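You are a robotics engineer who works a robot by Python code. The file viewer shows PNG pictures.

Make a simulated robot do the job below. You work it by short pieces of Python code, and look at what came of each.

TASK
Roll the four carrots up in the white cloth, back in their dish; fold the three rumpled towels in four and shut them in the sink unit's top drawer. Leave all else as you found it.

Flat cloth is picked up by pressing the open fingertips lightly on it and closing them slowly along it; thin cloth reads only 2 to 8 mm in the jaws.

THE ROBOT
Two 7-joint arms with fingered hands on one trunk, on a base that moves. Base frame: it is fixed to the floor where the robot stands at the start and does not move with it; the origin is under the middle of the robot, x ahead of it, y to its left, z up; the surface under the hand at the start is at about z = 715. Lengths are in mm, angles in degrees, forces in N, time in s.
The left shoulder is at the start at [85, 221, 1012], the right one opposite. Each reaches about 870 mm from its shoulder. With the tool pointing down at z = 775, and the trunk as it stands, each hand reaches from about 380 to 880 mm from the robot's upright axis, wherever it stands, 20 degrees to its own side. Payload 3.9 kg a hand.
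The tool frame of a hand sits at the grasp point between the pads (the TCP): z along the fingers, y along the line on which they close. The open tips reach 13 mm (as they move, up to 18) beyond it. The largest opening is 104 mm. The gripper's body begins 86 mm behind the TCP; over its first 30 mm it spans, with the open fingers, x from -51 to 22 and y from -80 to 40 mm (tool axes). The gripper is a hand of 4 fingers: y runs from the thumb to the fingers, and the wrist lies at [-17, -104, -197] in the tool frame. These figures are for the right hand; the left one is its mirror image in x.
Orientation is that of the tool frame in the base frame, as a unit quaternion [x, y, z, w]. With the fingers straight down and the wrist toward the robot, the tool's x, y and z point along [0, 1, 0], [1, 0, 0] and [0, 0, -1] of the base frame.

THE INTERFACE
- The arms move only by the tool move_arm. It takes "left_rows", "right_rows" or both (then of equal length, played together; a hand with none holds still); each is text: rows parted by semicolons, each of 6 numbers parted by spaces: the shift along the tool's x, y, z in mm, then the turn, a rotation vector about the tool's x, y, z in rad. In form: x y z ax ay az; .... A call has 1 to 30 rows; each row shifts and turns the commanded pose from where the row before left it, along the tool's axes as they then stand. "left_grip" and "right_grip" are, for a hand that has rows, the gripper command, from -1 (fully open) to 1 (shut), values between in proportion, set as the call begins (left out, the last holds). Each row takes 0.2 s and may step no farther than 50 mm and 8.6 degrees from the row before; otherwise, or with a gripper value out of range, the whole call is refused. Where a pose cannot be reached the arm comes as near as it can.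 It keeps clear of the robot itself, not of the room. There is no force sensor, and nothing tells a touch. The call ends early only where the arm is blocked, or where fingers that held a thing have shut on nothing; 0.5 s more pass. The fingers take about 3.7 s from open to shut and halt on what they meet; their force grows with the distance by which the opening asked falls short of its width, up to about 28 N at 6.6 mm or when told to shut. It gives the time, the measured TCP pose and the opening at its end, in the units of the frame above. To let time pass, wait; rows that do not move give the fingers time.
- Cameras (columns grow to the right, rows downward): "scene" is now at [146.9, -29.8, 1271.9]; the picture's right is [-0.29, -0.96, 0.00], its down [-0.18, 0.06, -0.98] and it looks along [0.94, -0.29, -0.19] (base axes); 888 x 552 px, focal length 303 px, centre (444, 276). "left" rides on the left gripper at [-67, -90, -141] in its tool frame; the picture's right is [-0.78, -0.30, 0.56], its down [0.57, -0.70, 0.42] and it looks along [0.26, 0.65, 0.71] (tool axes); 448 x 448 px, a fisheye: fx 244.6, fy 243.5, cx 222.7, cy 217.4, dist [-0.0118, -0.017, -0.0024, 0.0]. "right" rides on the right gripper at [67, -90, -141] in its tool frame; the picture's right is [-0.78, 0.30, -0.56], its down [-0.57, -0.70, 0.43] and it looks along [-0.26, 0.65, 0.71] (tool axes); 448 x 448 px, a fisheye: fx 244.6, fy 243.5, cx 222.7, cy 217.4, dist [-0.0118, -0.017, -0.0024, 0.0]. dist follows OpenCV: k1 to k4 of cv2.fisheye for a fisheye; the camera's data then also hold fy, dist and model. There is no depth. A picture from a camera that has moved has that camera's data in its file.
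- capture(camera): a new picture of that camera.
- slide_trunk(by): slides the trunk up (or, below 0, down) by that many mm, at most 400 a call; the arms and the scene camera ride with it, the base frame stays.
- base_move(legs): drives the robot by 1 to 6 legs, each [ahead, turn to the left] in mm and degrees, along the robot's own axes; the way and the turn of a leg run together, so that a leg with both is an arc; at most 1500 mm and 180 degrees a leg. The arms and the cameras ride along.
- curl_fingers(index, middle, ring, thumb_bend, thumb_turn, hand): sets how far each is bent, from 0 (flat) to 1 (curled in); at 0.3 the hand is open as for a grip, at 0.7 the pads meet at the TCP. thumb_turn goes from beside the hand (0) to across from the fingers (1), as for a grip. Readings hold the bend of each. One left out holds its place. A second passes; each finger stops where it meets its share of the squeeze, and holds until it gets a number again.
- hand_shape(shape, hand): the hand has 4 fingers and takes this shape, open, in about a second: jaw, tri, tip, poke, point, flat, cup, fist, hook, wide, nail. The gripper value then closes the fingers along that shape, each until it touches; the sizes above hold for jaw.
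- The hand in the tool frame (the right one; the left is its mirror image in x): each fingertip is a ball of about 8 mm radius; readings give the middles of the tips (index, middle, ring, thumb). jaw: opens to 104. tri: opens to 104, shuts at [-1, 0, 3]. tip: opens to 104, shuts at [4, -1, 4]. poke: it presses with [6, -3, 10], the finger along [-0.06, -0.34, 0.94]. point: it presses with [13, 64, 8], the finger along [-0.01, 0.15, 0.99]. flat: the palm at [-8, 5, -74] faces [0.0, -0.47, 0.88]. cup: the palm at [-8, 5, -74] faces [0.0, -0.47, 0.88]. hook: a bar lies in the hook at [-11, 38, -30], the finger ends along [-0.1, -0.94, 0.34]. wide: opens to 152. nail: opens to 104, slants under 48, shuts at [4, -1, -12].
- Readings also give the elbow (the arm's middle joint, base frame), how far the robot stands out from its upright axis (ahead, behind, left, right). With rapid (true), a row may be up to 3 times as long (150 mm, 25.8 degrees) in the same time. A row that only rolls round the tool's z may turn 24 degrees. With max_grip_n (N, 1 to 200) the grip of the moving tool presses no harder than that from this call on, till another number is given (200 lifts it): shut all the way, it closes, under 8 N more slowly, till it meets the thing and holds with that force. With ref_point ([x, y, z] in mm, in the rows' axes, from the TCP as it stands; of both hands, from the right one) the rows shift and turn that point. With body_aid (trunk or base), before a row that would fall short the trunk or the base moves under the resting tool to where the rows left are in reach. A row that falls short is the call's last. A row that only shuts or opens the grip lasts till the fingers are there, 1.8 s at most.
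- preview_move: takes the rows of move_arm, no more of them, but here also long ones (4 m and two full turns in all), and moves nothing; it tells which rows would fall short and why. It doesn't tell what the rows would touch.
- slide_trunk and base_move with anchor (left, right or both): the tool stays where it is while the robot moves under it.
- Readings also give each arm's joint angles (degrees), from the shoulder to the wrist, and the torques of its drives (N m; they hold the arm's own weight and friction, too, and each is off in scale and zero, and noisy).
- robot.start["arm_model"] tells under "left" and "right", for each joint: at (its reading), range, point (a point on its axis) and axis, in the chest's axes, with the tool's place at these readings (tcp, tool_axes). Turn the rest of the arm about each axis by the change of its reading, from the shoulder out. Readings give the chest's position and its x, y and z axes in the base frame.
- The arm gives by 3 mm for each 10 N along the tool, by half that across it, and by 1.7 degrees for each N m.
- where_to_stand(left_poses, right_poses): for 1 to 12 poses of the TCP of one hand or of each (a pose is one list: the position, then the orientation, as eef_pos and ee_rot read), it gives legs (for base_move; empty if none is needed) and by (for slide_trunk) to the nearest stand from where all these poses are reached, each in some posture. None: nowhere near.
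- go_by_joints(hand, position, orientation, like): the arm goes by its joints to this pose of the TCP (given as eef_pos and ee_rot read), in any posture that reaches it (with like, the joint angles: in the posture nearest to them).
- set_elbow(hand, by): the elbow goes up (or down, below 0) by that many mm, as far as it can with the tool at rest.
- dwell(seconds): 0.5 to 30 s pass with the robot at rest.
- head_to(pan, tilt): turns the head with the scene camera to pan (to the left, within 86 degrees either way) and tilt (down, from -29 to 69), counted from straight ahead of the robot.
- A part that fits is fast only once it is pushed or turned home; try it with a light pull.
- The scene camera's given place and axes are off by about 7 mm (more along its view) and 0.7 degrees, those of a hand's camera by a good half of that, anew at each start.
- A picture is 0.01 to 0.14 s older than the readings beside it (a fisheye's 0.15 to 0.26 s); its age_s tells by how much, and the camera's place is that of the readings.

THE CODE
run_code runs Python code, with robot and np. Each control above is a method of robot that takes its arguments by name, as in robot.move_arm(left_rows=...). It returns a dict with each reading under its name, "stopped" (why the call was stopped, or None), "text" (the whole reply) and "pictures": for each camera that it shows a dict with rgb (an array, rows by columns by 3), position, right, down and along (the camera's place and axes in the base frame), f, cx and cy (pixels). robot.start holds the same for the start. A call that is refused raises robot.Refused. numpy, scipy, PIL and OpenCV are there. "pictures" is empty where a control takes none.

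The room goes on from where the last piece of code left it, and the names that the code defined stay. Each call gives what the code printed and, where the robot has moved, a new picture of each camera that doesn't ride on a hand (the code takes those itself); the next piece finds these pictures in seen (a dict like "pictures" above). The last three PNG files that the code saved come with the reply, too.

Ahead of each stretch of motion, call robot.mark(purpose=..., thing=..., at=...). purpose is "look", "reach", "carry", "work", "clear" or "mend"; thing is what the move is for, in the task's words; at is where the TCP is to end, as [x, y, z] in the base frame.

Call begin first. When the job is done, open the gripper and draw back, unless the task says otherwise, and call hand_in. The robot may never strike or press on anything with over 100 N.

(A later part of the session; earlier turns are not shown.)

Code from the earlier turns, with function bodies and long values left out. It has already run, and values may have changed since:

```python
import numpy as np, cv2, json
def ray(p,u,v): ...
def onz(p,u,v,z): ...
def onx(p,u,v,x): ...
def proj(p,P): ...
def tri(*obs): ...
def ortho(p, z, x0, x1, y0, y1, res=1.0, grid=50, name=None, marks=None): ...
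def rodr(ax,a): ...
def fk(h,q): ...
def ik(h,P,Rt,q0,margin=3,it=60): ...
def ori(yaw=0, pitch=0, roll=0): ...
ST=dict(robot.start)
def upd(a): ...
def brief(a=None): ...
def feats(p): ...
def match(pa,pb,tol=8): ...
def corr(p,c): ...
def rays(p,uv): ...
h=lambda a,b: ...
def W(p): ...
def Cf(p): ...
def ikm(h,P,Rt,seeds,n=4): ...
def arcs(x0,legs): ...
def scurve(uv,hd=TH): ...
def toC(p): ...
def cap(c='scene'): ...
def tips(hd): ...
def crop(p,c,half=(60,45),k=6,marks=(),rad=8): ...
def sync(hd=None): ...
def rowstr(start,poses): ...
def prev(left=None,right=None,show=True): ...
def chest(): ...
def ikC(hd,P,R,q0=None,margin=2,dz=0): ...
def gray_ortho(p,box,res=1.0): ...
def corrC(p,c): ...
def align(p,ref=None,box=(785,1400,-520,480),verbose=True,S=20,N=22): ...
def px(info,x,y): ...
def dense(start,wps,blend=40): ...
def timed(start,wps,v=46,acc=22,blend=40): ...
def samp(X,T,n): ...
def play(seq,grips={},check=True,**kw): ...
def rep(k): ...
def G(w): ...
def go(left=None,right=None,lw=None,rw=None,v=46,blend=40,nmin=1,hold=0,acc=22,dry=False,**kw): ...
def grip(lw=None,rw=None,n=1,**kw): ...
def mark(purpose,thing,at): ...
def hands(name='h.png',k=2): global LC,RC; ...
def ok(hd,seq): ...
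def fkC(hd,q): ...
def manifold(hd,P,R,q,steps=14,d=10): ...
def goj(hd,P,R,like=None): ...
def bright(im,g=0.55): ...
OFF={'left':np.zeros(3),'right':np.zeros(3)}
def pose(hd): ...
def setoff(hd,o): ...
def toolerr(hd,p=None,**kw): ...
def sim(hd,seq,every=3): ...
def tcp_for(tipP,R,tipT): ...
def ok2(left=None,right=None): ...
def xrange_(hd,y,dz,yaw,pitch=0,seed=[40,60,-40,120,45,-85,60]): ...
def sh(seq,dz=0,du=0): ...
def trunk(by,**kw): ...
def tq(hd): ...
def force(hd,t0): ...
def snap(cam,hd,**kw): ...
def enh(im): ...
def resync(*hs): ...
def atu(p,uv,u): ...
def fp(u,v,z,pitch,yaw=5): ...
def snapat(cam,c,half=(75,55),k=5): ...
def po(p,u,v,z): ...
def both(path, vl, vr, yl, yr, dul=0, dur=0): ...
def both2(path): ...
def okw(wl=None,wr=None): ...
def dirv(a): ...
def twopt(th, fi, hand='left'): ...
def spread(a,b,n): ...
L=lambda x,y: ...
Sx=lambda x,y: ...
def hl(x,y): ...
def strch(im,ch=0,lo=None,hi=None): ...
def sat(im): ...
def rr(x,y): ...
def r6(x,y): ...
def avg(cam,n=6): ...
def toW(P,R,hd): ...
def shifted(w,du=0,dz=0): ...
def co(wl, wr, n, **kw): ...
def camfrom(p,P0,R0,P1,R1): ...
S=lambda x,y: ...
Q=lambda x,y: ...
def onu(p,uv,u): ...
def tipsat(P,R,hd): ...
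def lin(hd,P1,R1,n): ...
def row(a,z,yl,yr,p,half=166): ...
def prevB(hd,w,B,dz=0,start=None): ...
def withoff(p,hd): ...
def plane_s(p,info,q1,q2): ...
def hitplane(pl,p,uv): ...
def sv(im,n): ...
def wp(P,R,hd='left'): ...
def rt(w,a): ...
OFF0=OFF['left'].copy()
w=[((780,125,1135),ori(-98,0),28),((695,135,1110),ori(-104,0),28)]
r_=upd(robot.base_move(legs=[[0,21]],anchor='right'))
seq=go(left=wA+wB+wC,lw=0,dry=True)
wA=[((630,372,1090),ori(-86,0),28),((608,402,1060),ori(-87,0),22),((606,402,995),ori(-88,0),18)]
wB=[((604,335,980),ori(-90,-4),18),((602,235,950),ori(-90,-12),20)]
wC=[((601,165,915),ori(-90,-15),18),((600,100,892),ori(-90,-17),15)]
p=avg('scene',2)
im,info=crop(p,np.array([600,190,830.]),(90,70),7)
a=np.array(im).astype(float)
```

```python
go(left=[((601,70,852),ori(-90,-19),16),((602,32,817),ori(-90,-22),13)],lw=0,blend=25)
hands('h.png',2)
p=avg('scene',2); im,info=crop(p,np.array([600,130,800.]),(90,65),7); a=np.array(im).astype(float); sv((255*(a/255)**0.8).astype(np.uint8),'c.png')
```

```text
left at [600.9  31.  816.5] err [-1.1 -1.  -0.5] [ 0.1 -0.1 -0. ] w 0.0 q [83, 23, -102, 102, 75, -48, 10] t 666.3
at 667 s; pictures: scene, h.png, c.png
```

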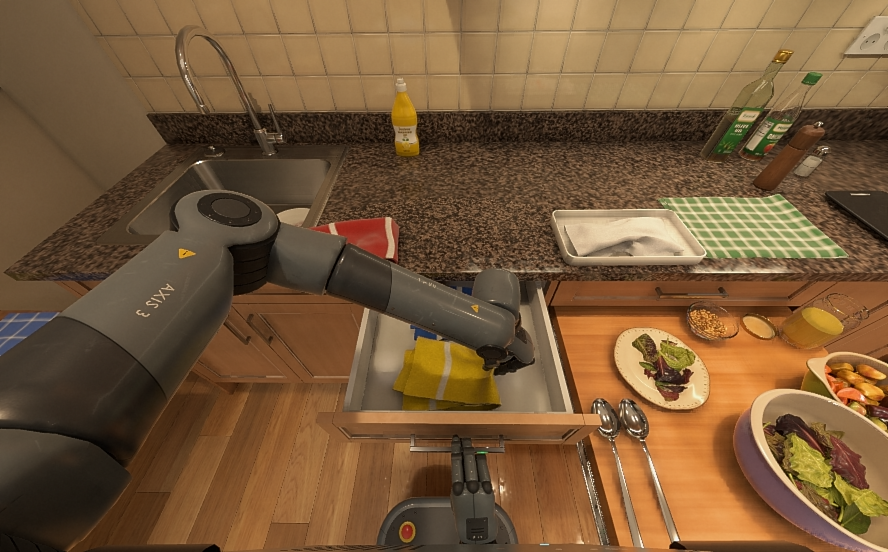

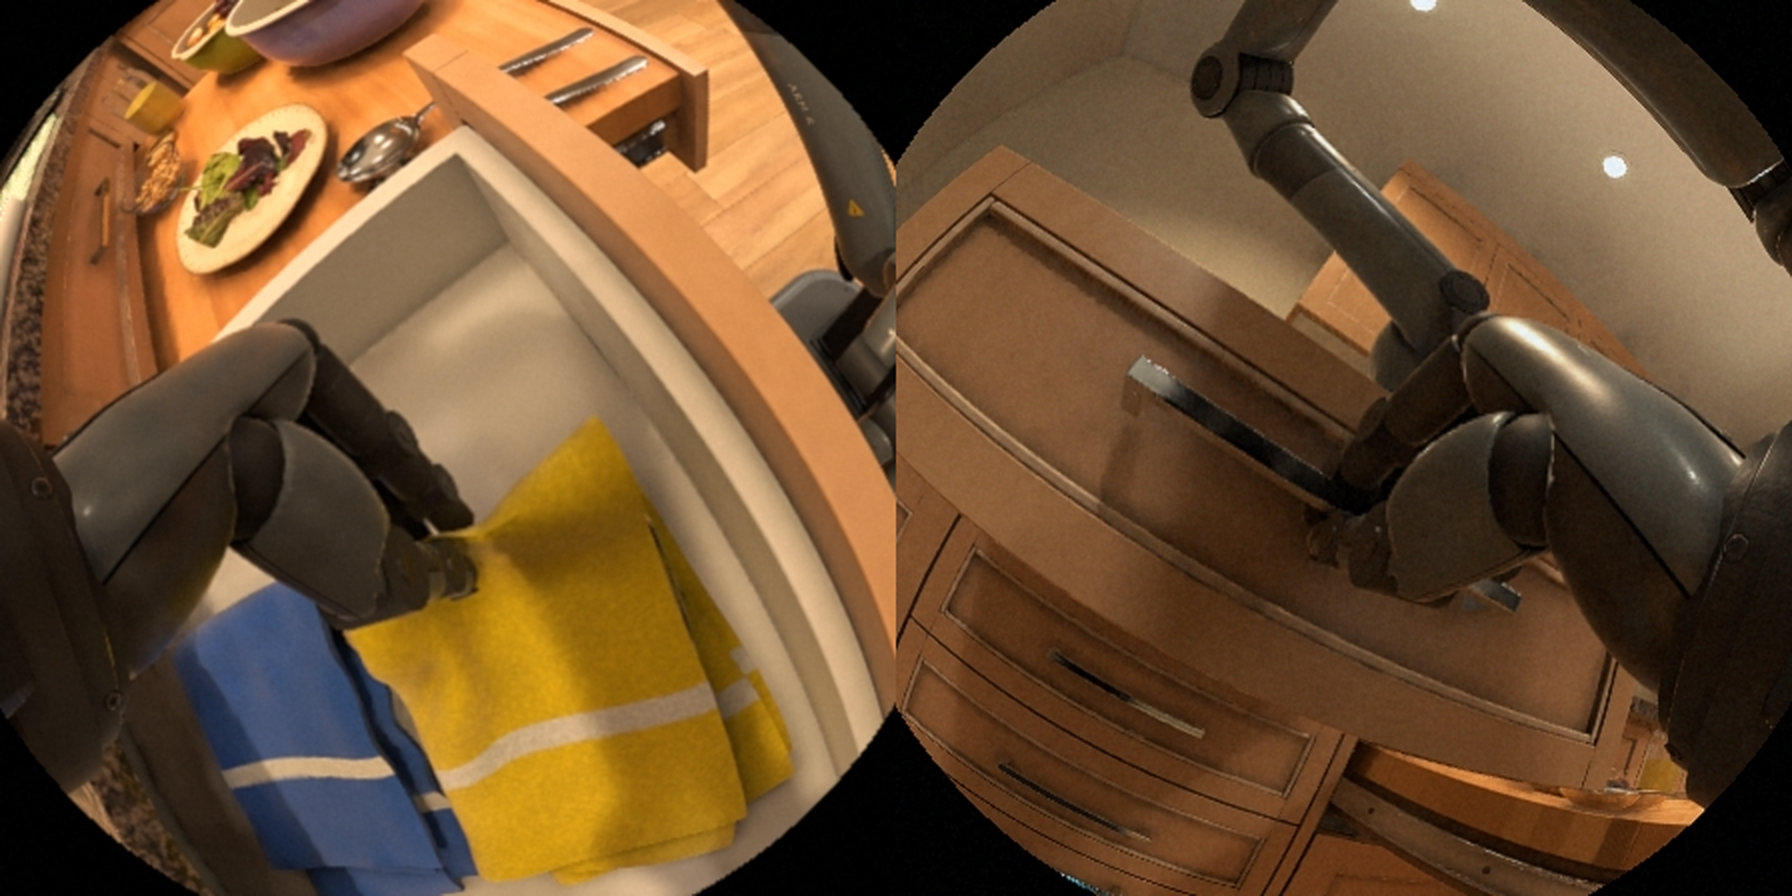

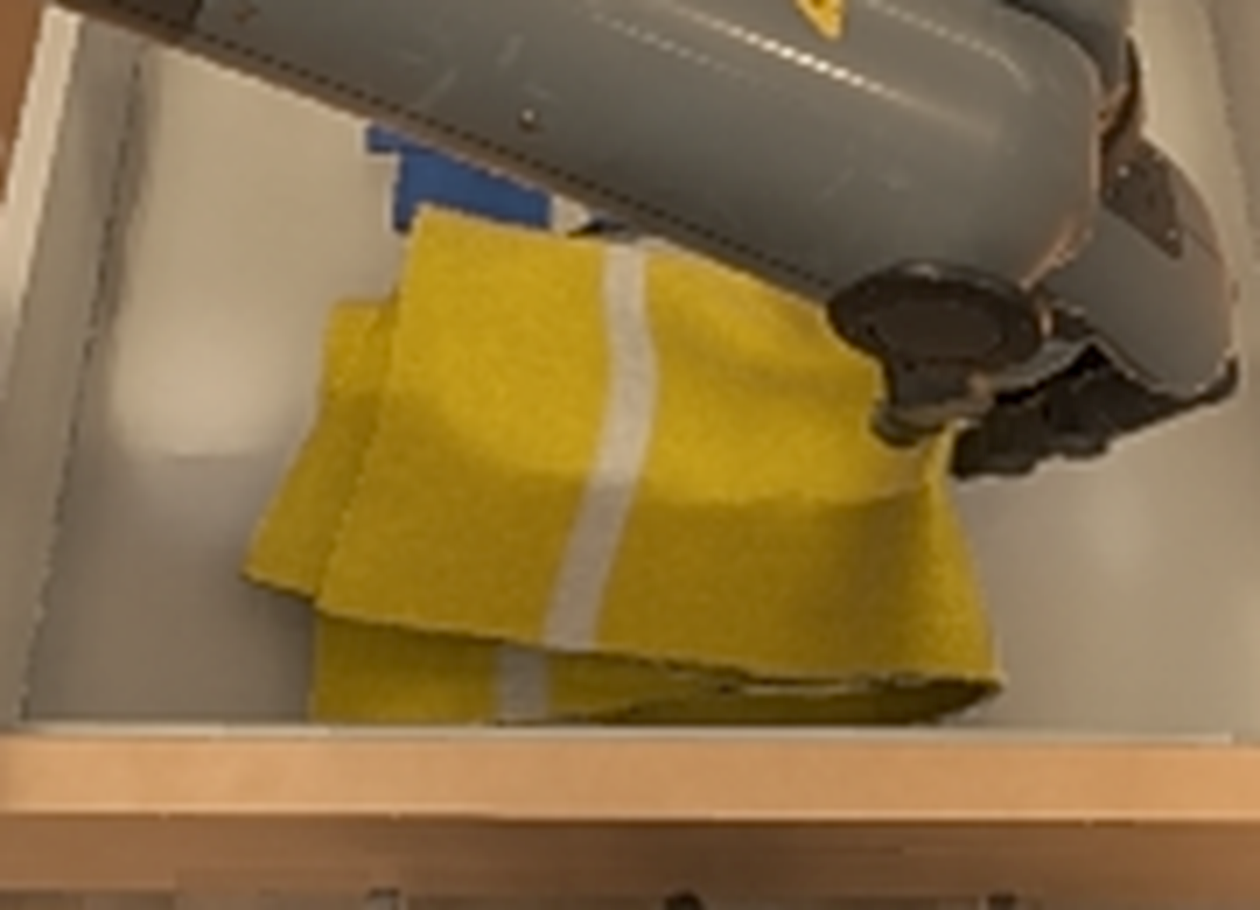

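```python
la=avg('left',10); im2,info2=crop(la,np.array([545,170,775.]),(45,60),9); 
a=np.array(im2).astype(float); sv((255*(a/255)**0.8).astype(np.uint8),'c2.png')
o=ortho(la,770,490,720,-20,300,res=0.27,grid=20); sv(o,'o.png')
```

```text
at 667 s; pictures: c2.png, o.png
```

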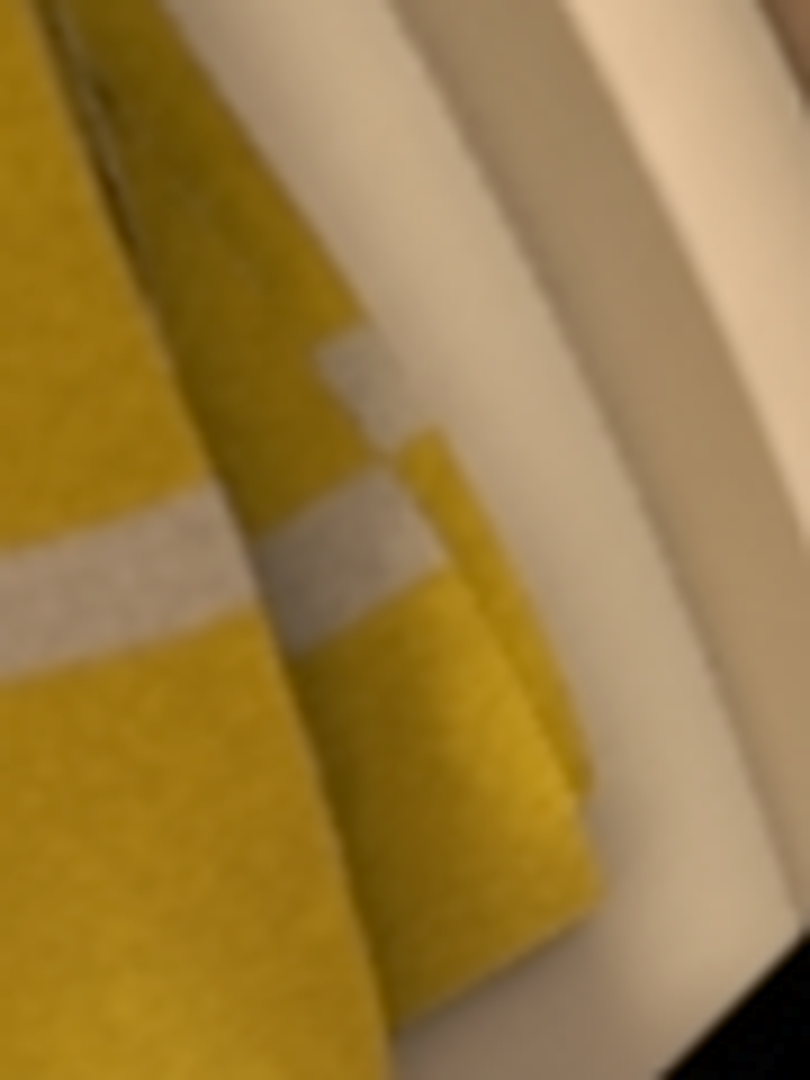

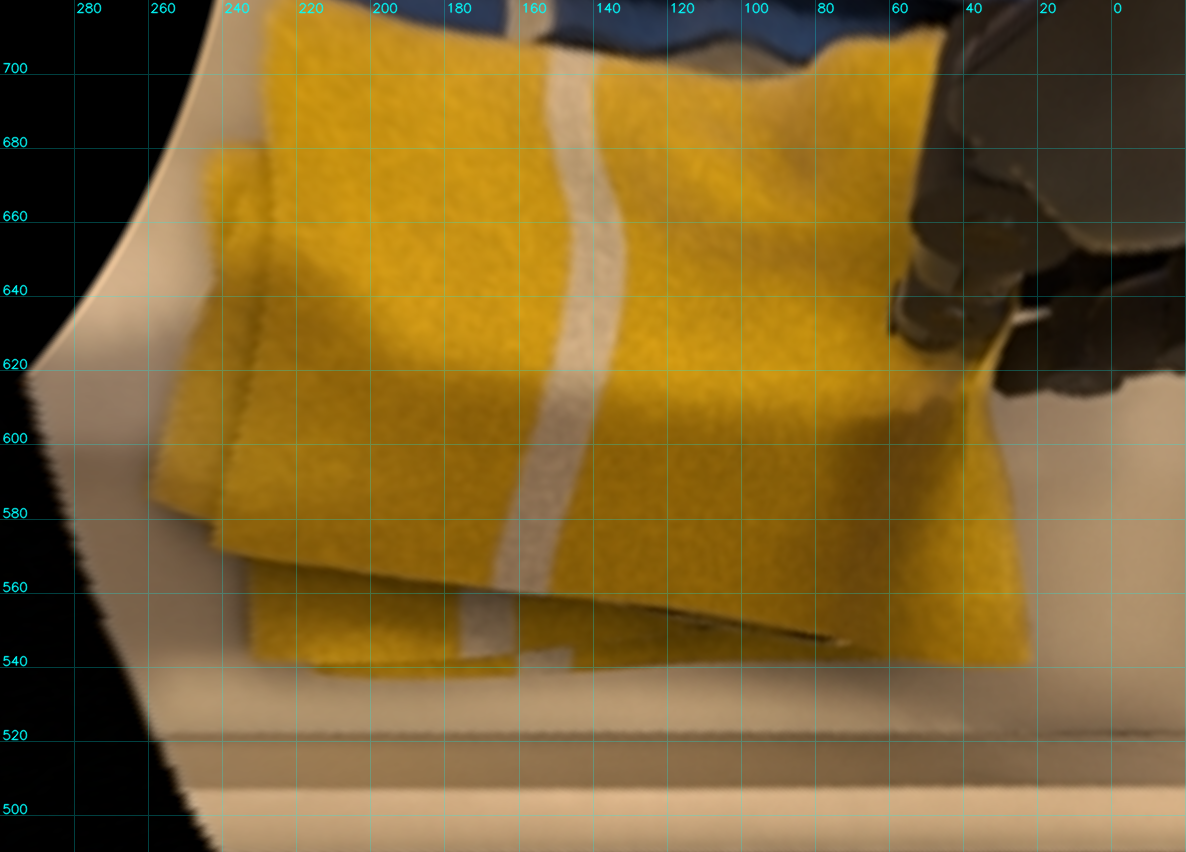

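```python
mark('clear','yellow towel',(610,20,890))
go(left=[((602,17,822),ori(-90,-20),3)],lw=42,nmin=6)
go(left=[((602,10,845),ori(-90,-16),12),((615,25,900),ori(-90,-10),24)],lw=42)
hands('h0.png',2)
mark('reach','red towel',(868,268,925))
w=[((700,150,985),ori(-88,-10),40),((820,255,1000),ori(-86,-12),36)]
print(okw(wl=w))
go(left=w,lw=42)
hands('h.png',2)
p=avg('scene',4); p,c=align(p)
o=ortho(p,778,500,900,-100,330,res=0.4,grid=20); a=np.array(o).astype(float); sv((255*(a/255)**0.8).astype(np.uint8),'o.png')
```

```text
left at [601.8  17.3 821.7] err [-0.2  0.3 -0.3] [ 0.2 -0.2 -0. ] w 42.6 q [83, 22, -101, 101, 75, -47, 10] t 667.9
left at [614.3  24.5 900.5] err [-0.7 -0.5  0.5] [ 0.1 -0.2 -0. ] w 42.6 q [85, 35, -94, 112, 79, -43, 6] t 669.4
OK
left at [ 819.6  254.8 1000. ] err [-0.4 -0.2  0. ] [0.  0.1 0.1] w 42.6 q [85, 53, -80, 82, 114, -66, -45] t 673.2
n 320 med 0.05 c [-0.    0.    0.   -1.17  0.01  0.03]
at 673 s; pictures: scene, h0.png, h.png, o.png
```

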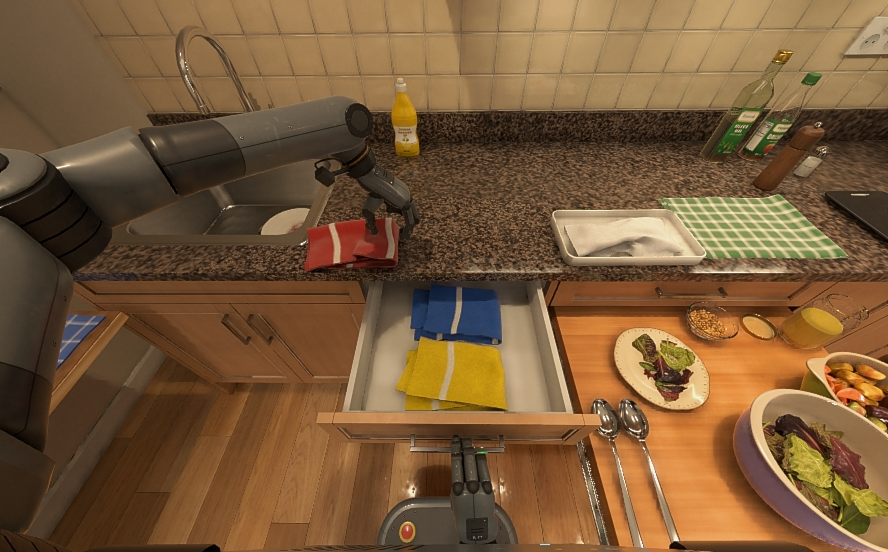

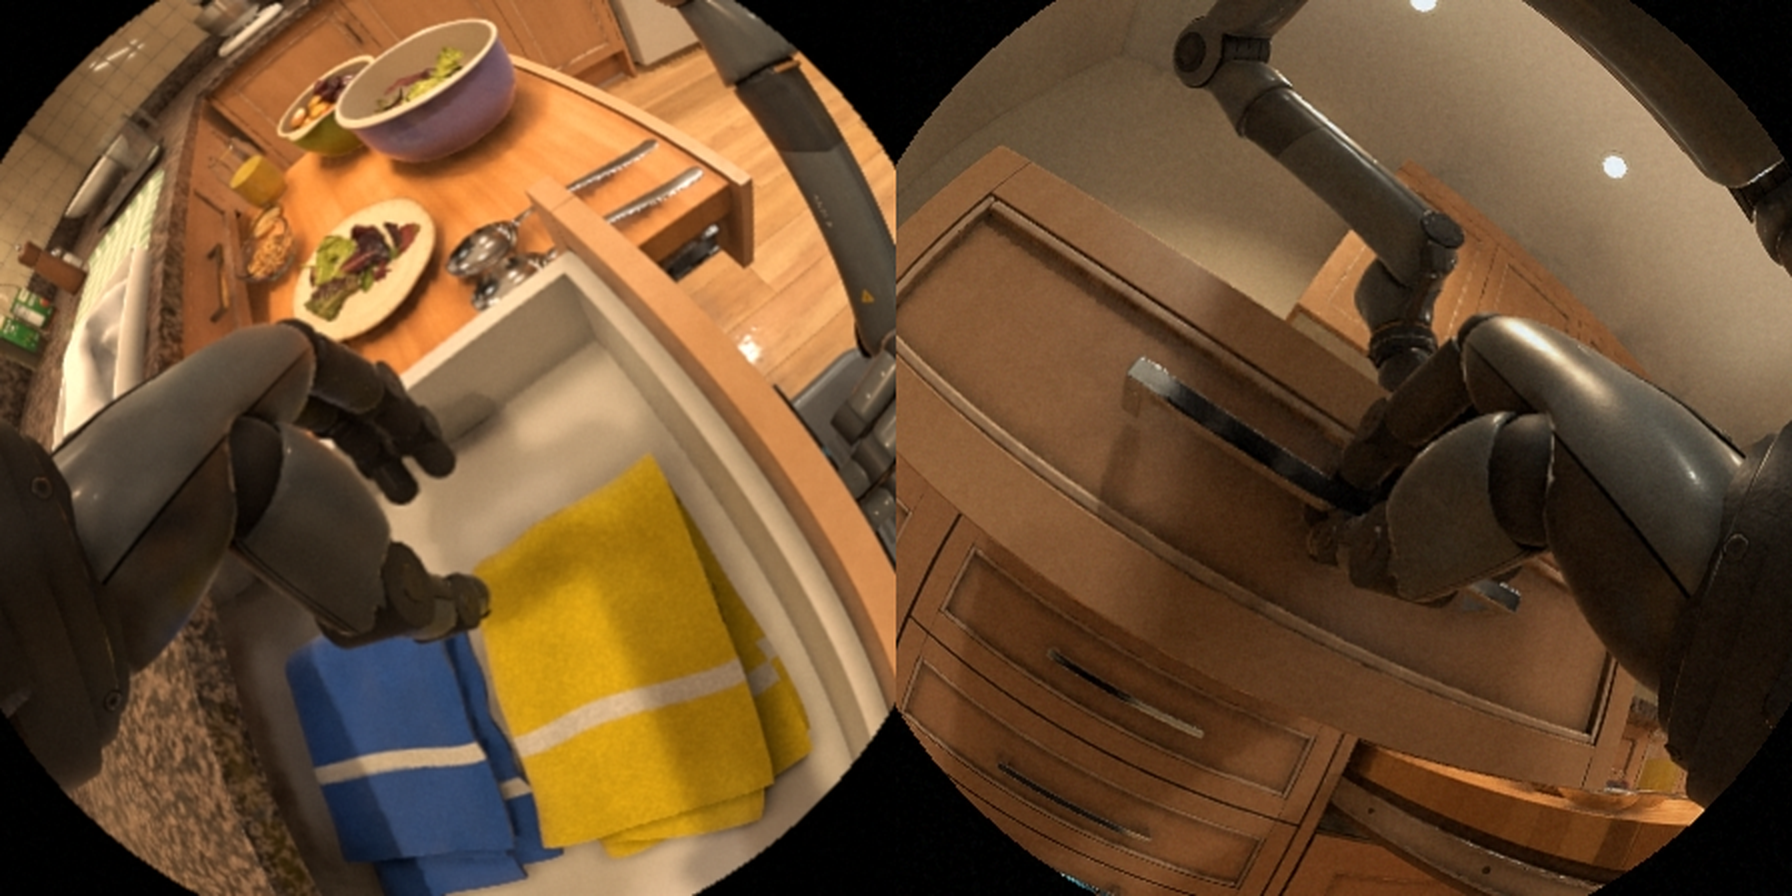

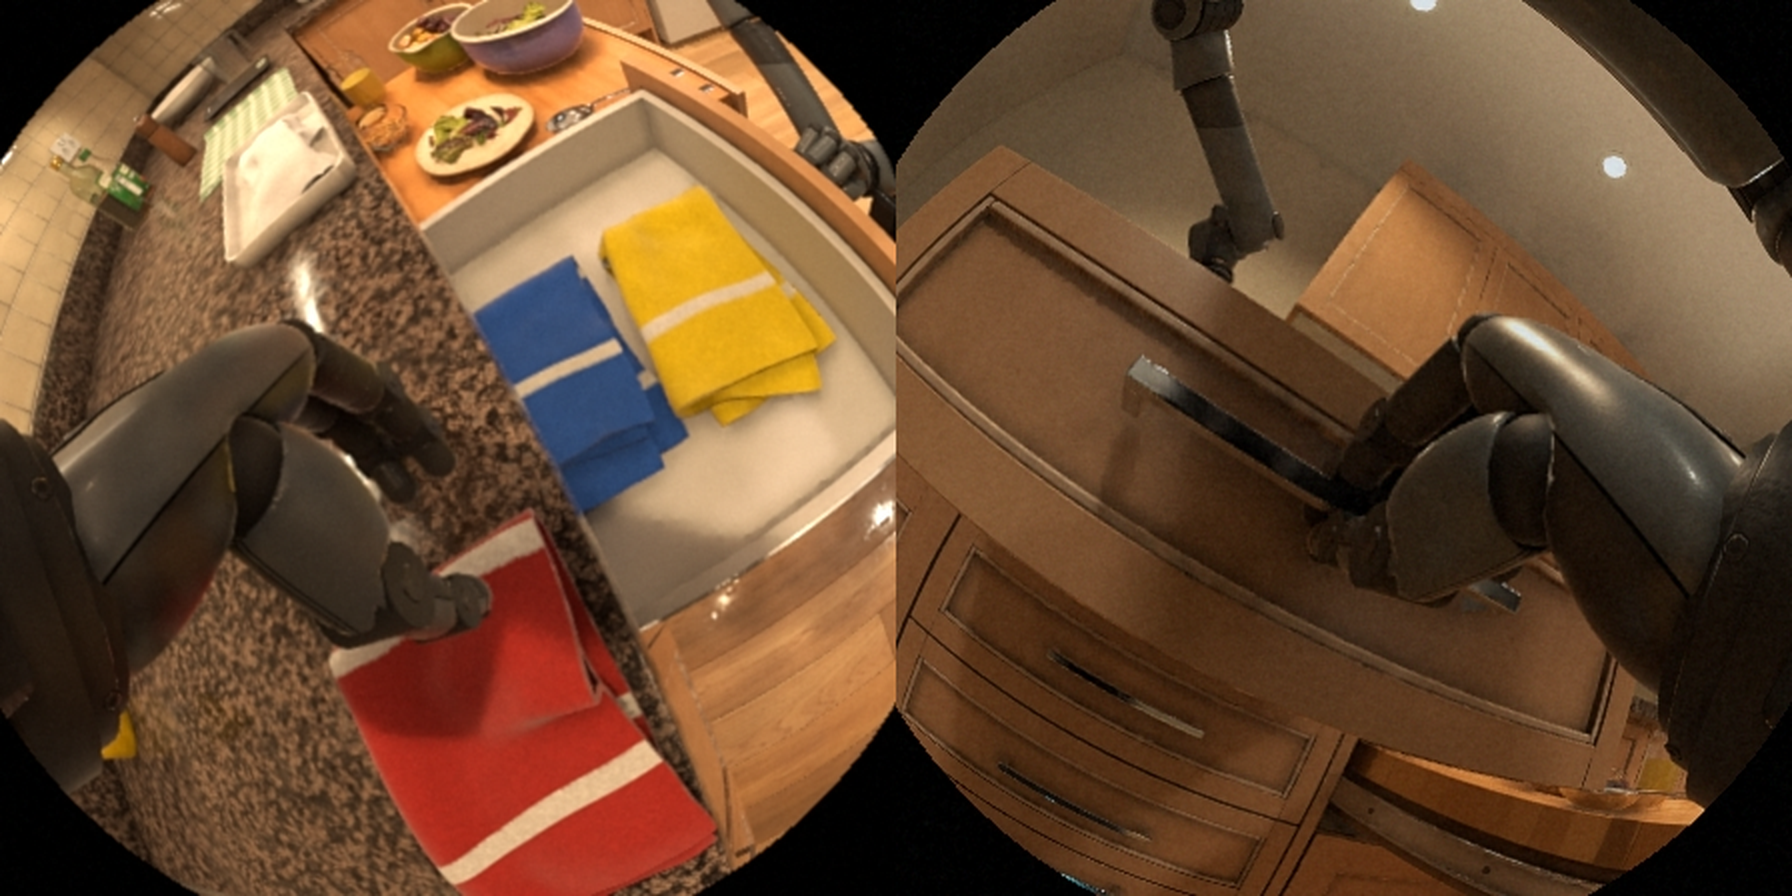

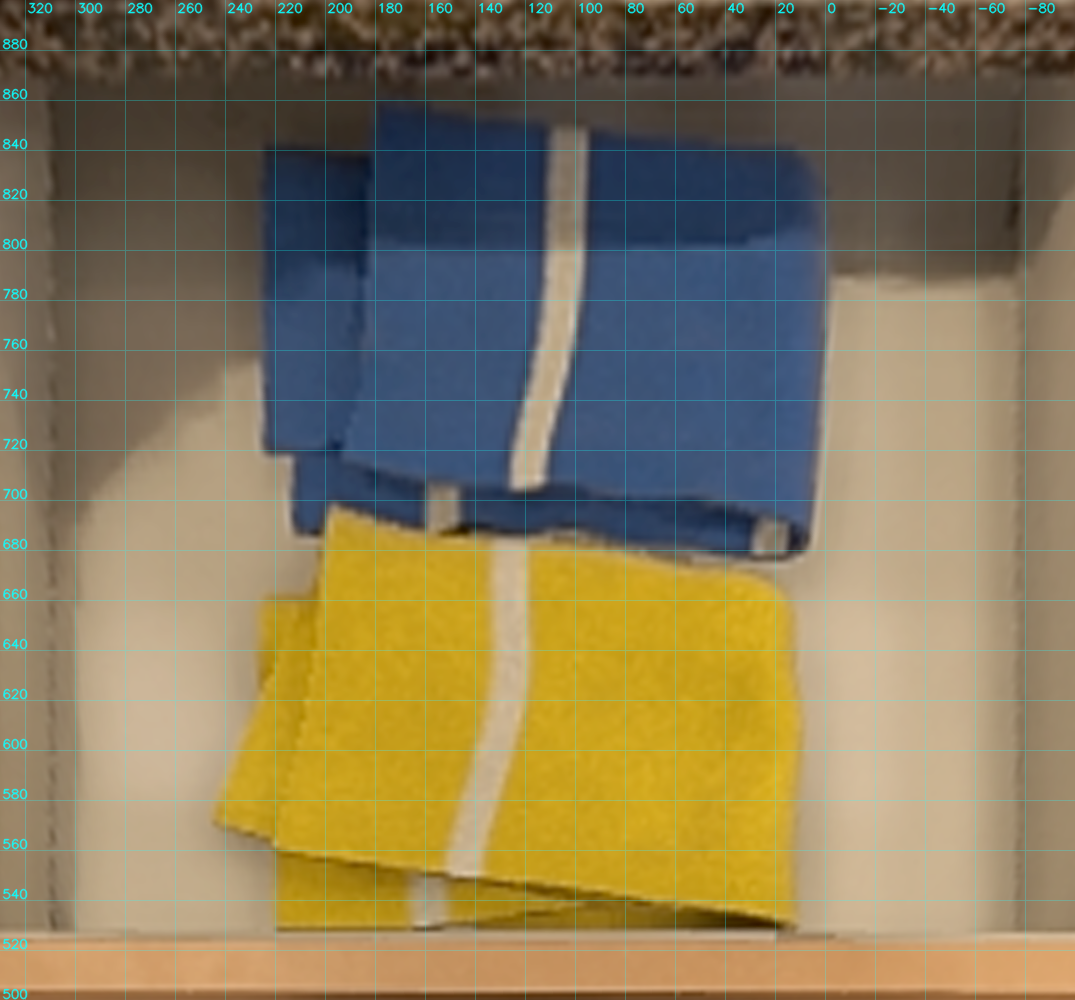

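```python
RR=ori(-83,0)
print(okw(wl=[((872,270,970),RR),((876,270,930),RR),((876,283,932),RR),((870,330,1020),RR),((850,420,1150),ori(-86,0))]))
go(left=[((862,268,990),ori(-84,-4),28),((876,270,965),RR,16)],lw=47)
T=tips('left'); print(T)
d,lp=toolerr('left',avg('left',4),box=(785,1400,-500,900))
p=avg('scene',6); p,c=align(p); im,info=crop(p,np.array([876,300,935.]),(55,38),12,marks=[T[0],T[1],T[3]]); sv(im,'c.png')
hands('h.png',2)
o=ortho(lp,930,780,980,200,500,res=0.27,grid=20); sv(o,'o.png')
```

```text
OK
left at [875.8 269.9 965.2] err [-0.2 -0.1  0.2] [-0.3 -0.   0.1] w 45.4 q [77, 44, -71, 60, 120, -66, -62] t 674.7
[[ 869.4   238.07  961.99]
 [ 890.2   240.96  961.58]
 [ 904.26  280.25 1019.36]
 [ 871.19  301.38  963.11]]
n 95 med 0.06 c [-0.22  0.81 -0.56 -6.79  2.71 -4.92]
left camera says TCP shift [-9.6  1.4 -5.7] OFF [-7.5 -4.  -3.8]
n 341 med 0.04 c [-0.    0.   -0.   -1.05  0.04 -0.05]
at 675 s; pictures: scene, c.png, h.png, o.png
```

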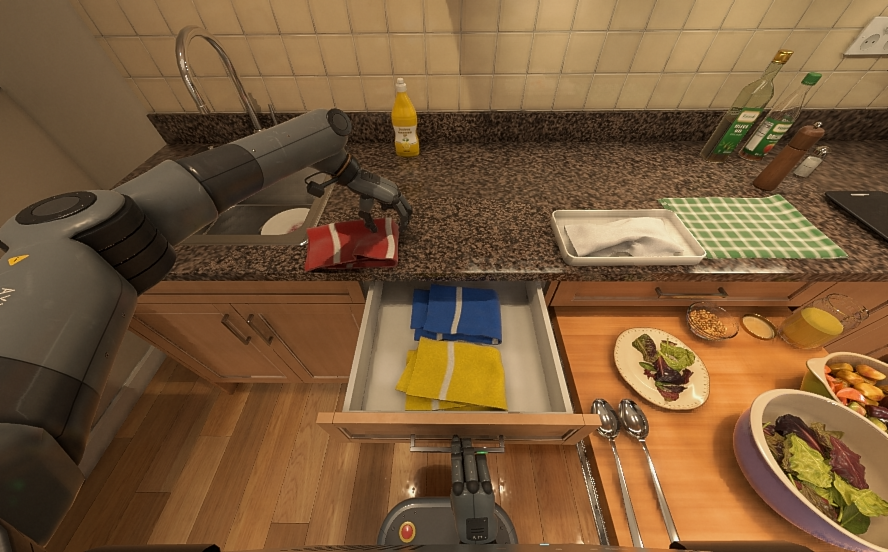

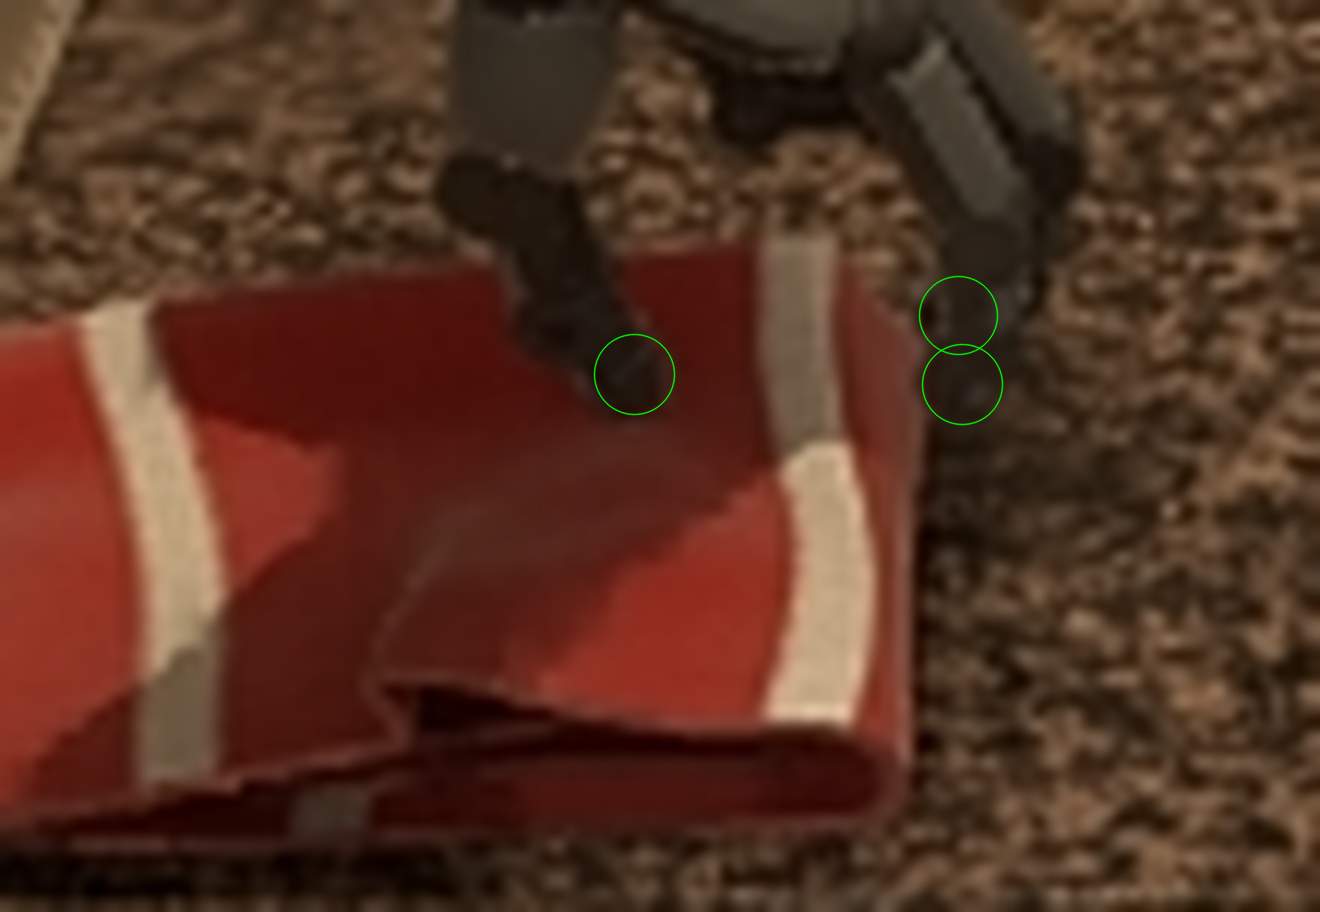

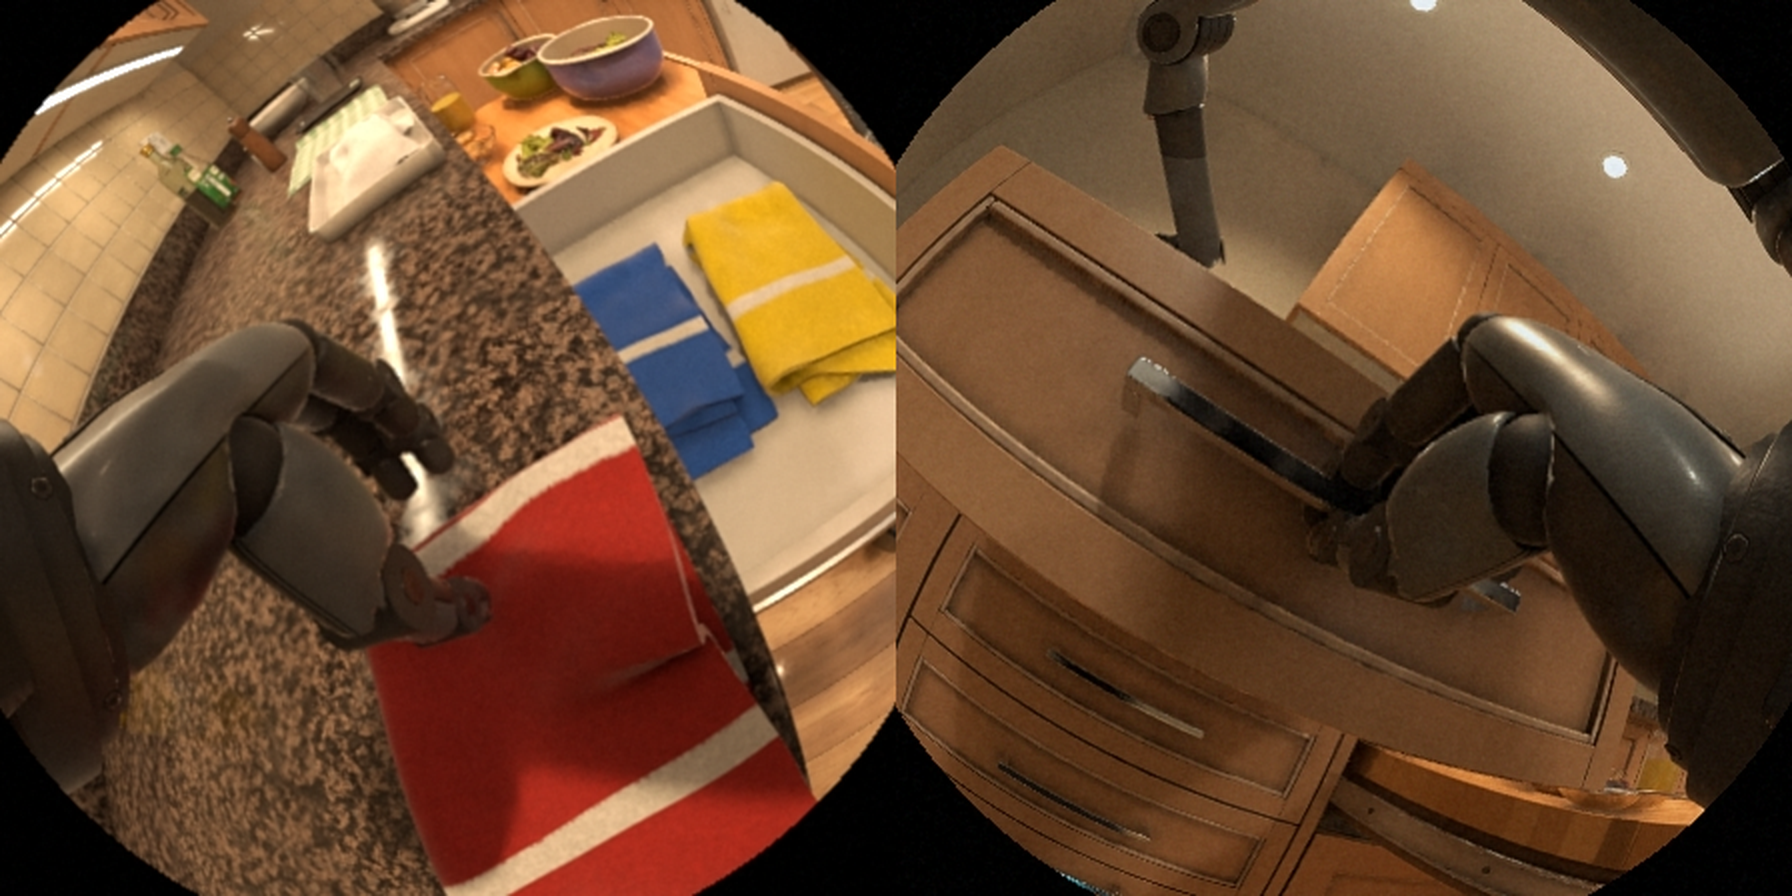

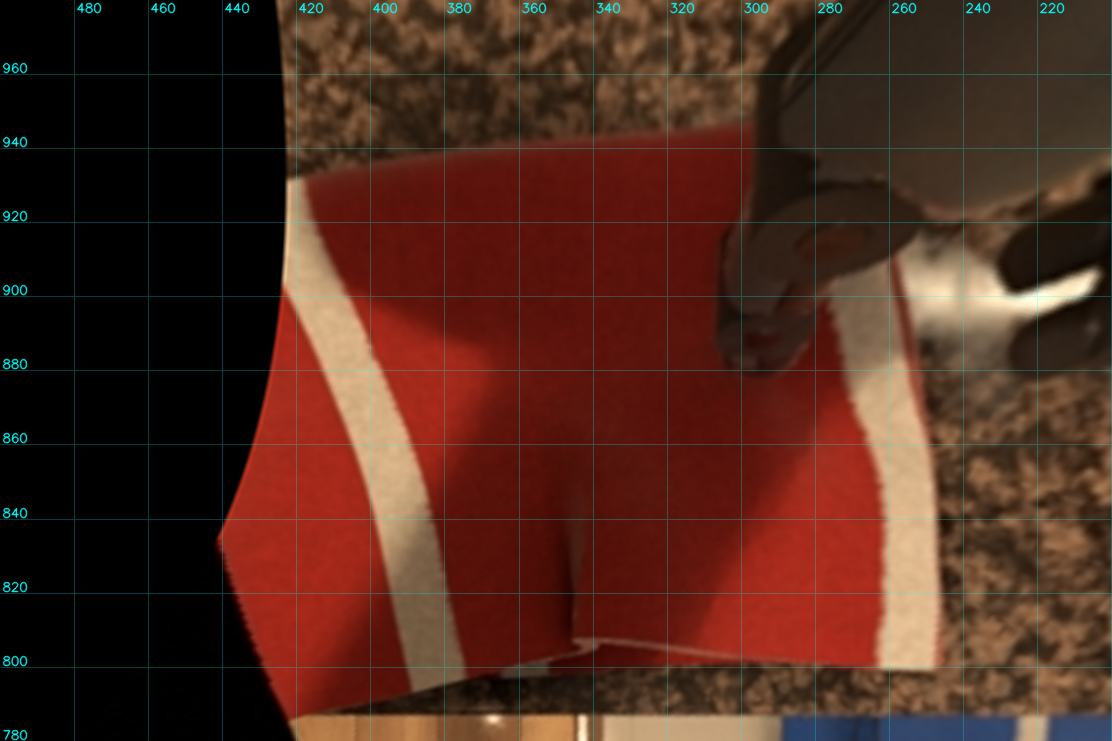

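```python
setoff('left',(-9,0,-5.5))
go(left=[((876,269.5,950),RR,10),((876,269.5,931.5),RR,7)],blend=8)
T=tips('left'); print(T)
p=avg('scene',6); p,c=align(p); im,info=crop(p,np.array([876,300,935.]),(55,38),12,marks=[T[0],T[1],T[3]]); sv(im,'c.png')
hands('h.png',2)
```

```text
left at [875.1 270.  933.1] err [-0.9  0.5  1.6] [-0.2 -0.1  0.1] w 45.5 q [76, 42, -73, 57, 121, -64, -64] t 675.8
[[868.69 238.13 929.8 ]
 [889.49 241.02 929.44]
 [903.44 280.18 987.33]
 [870.98 300.59 929.18]]
n 351 med 0.04 c [ 0.    0.    0.   -1.15 -0.08  0.08]
at 676 s; pictures: scene, c.png, h.png
```

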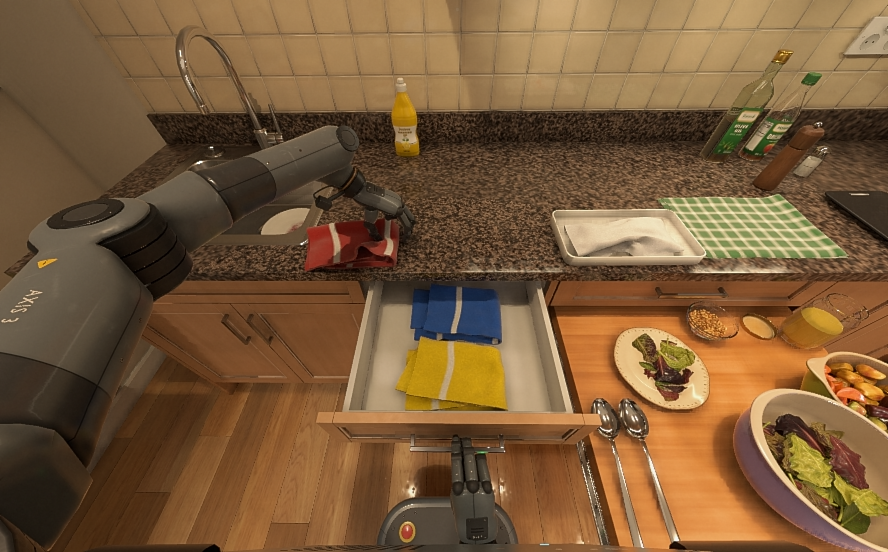

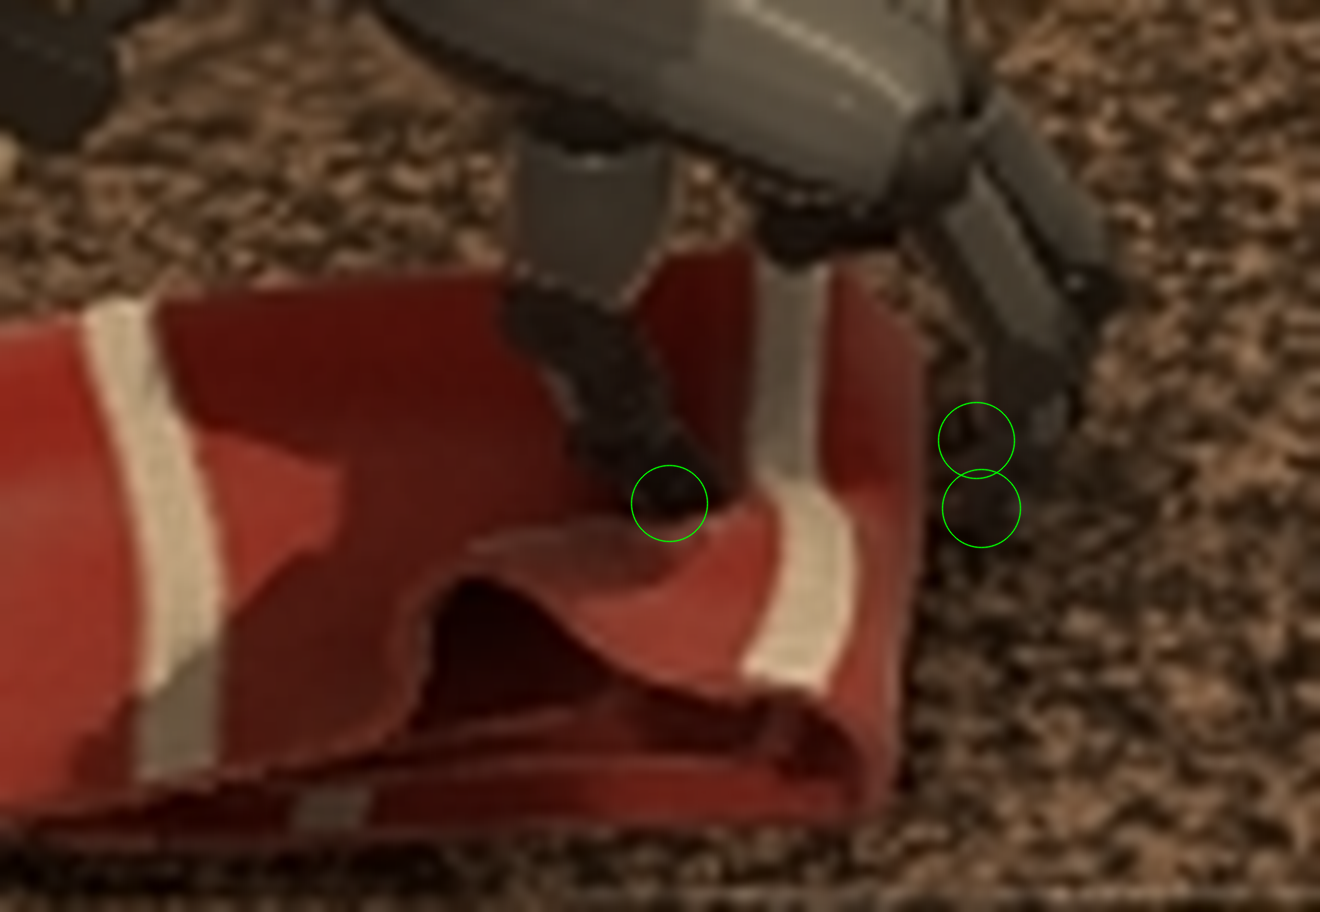

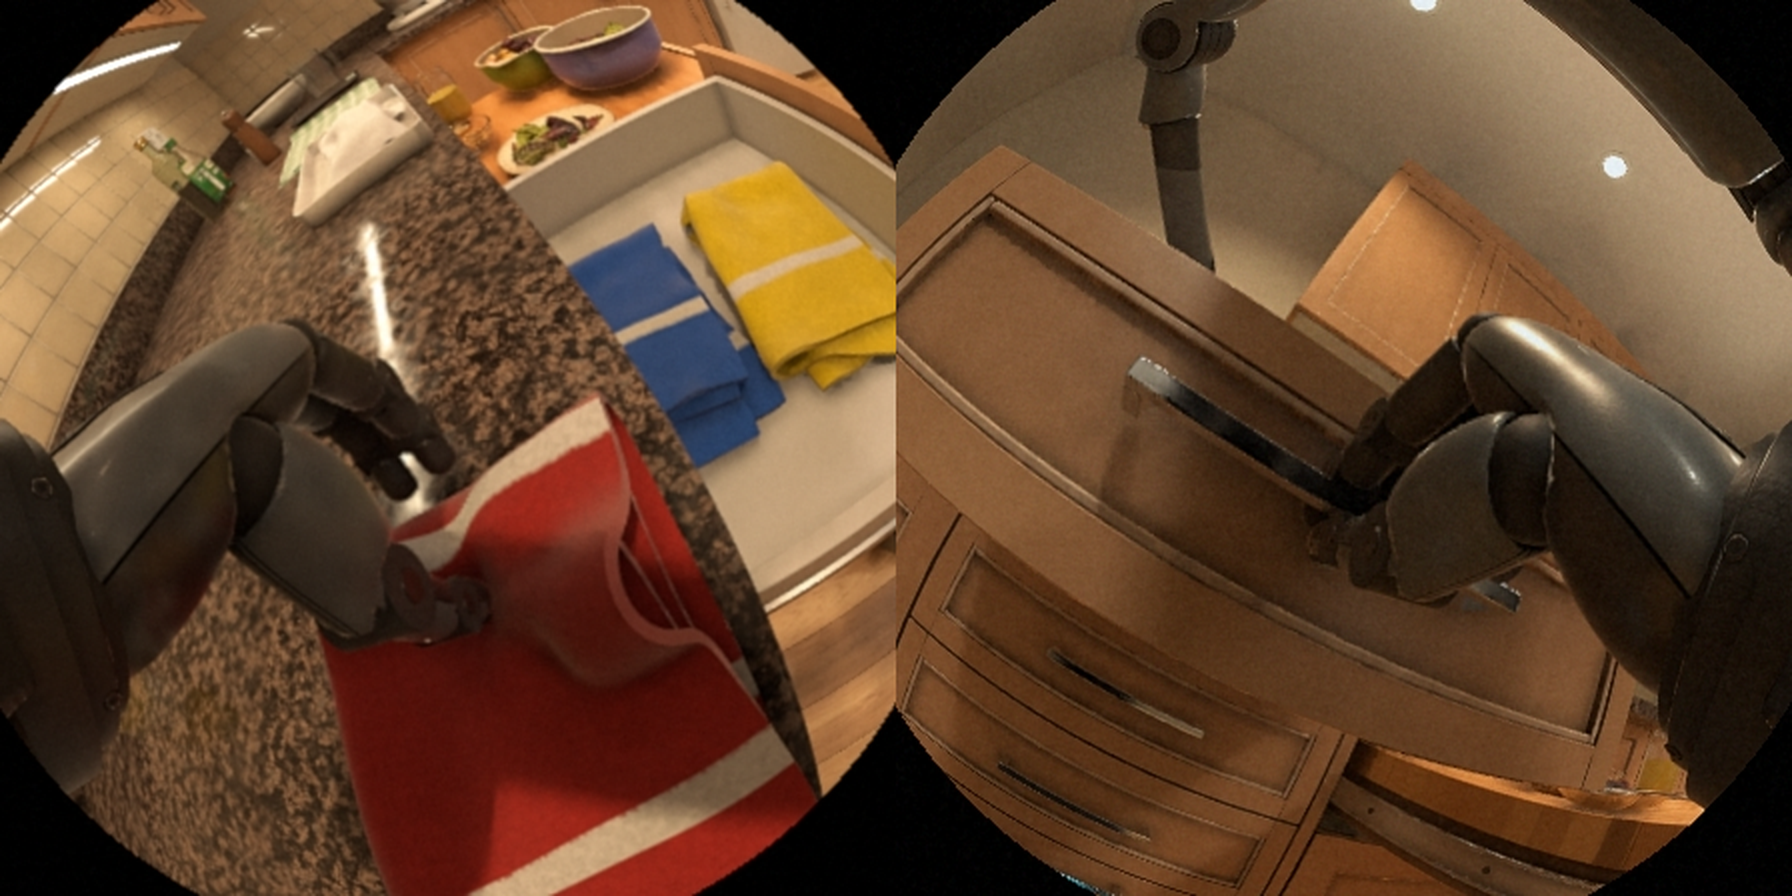

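```python
go(left=[((875,279,931),RR)],lw=0,nmin=10,hold=7,max_grip_n=7)
T=tips('left'); print(T,ST['left_bend'])
hands('h.png',2)
p=avg('scene',4); im,info=crop(p,np.array([876,300,935.]),(55,38),12); a=np.array(im).astype(float); sv((255*(a/255)**0.7).astype(np.uint8),'c.png')
la=avg('left',6); im2,info2=crop(la,np.array([860,285,935.]),(75,75),7); a=np.array(im2).astype(float); sv((255*(a/255)**0.7).astype(np.uint8),'c2.png')
```

```text
left at [875.  276.6 933.4] err [-0.  -2.4  2.4] [-0.3 -0.3 -0. ] w 0.0 q [75, 42, -73, 57, 121, -64, -65] t 681.3
[[868.37 272.94 929.09]
 [886.72 272.88 929.37]
 [904.   284.99 998.59]
 [873.77 294.66 928.79]] [0.69, 0.71, 1.0, 0.66, 1.0]
at 681 s; pictures: scene, h.png, c.png, c2.png
```

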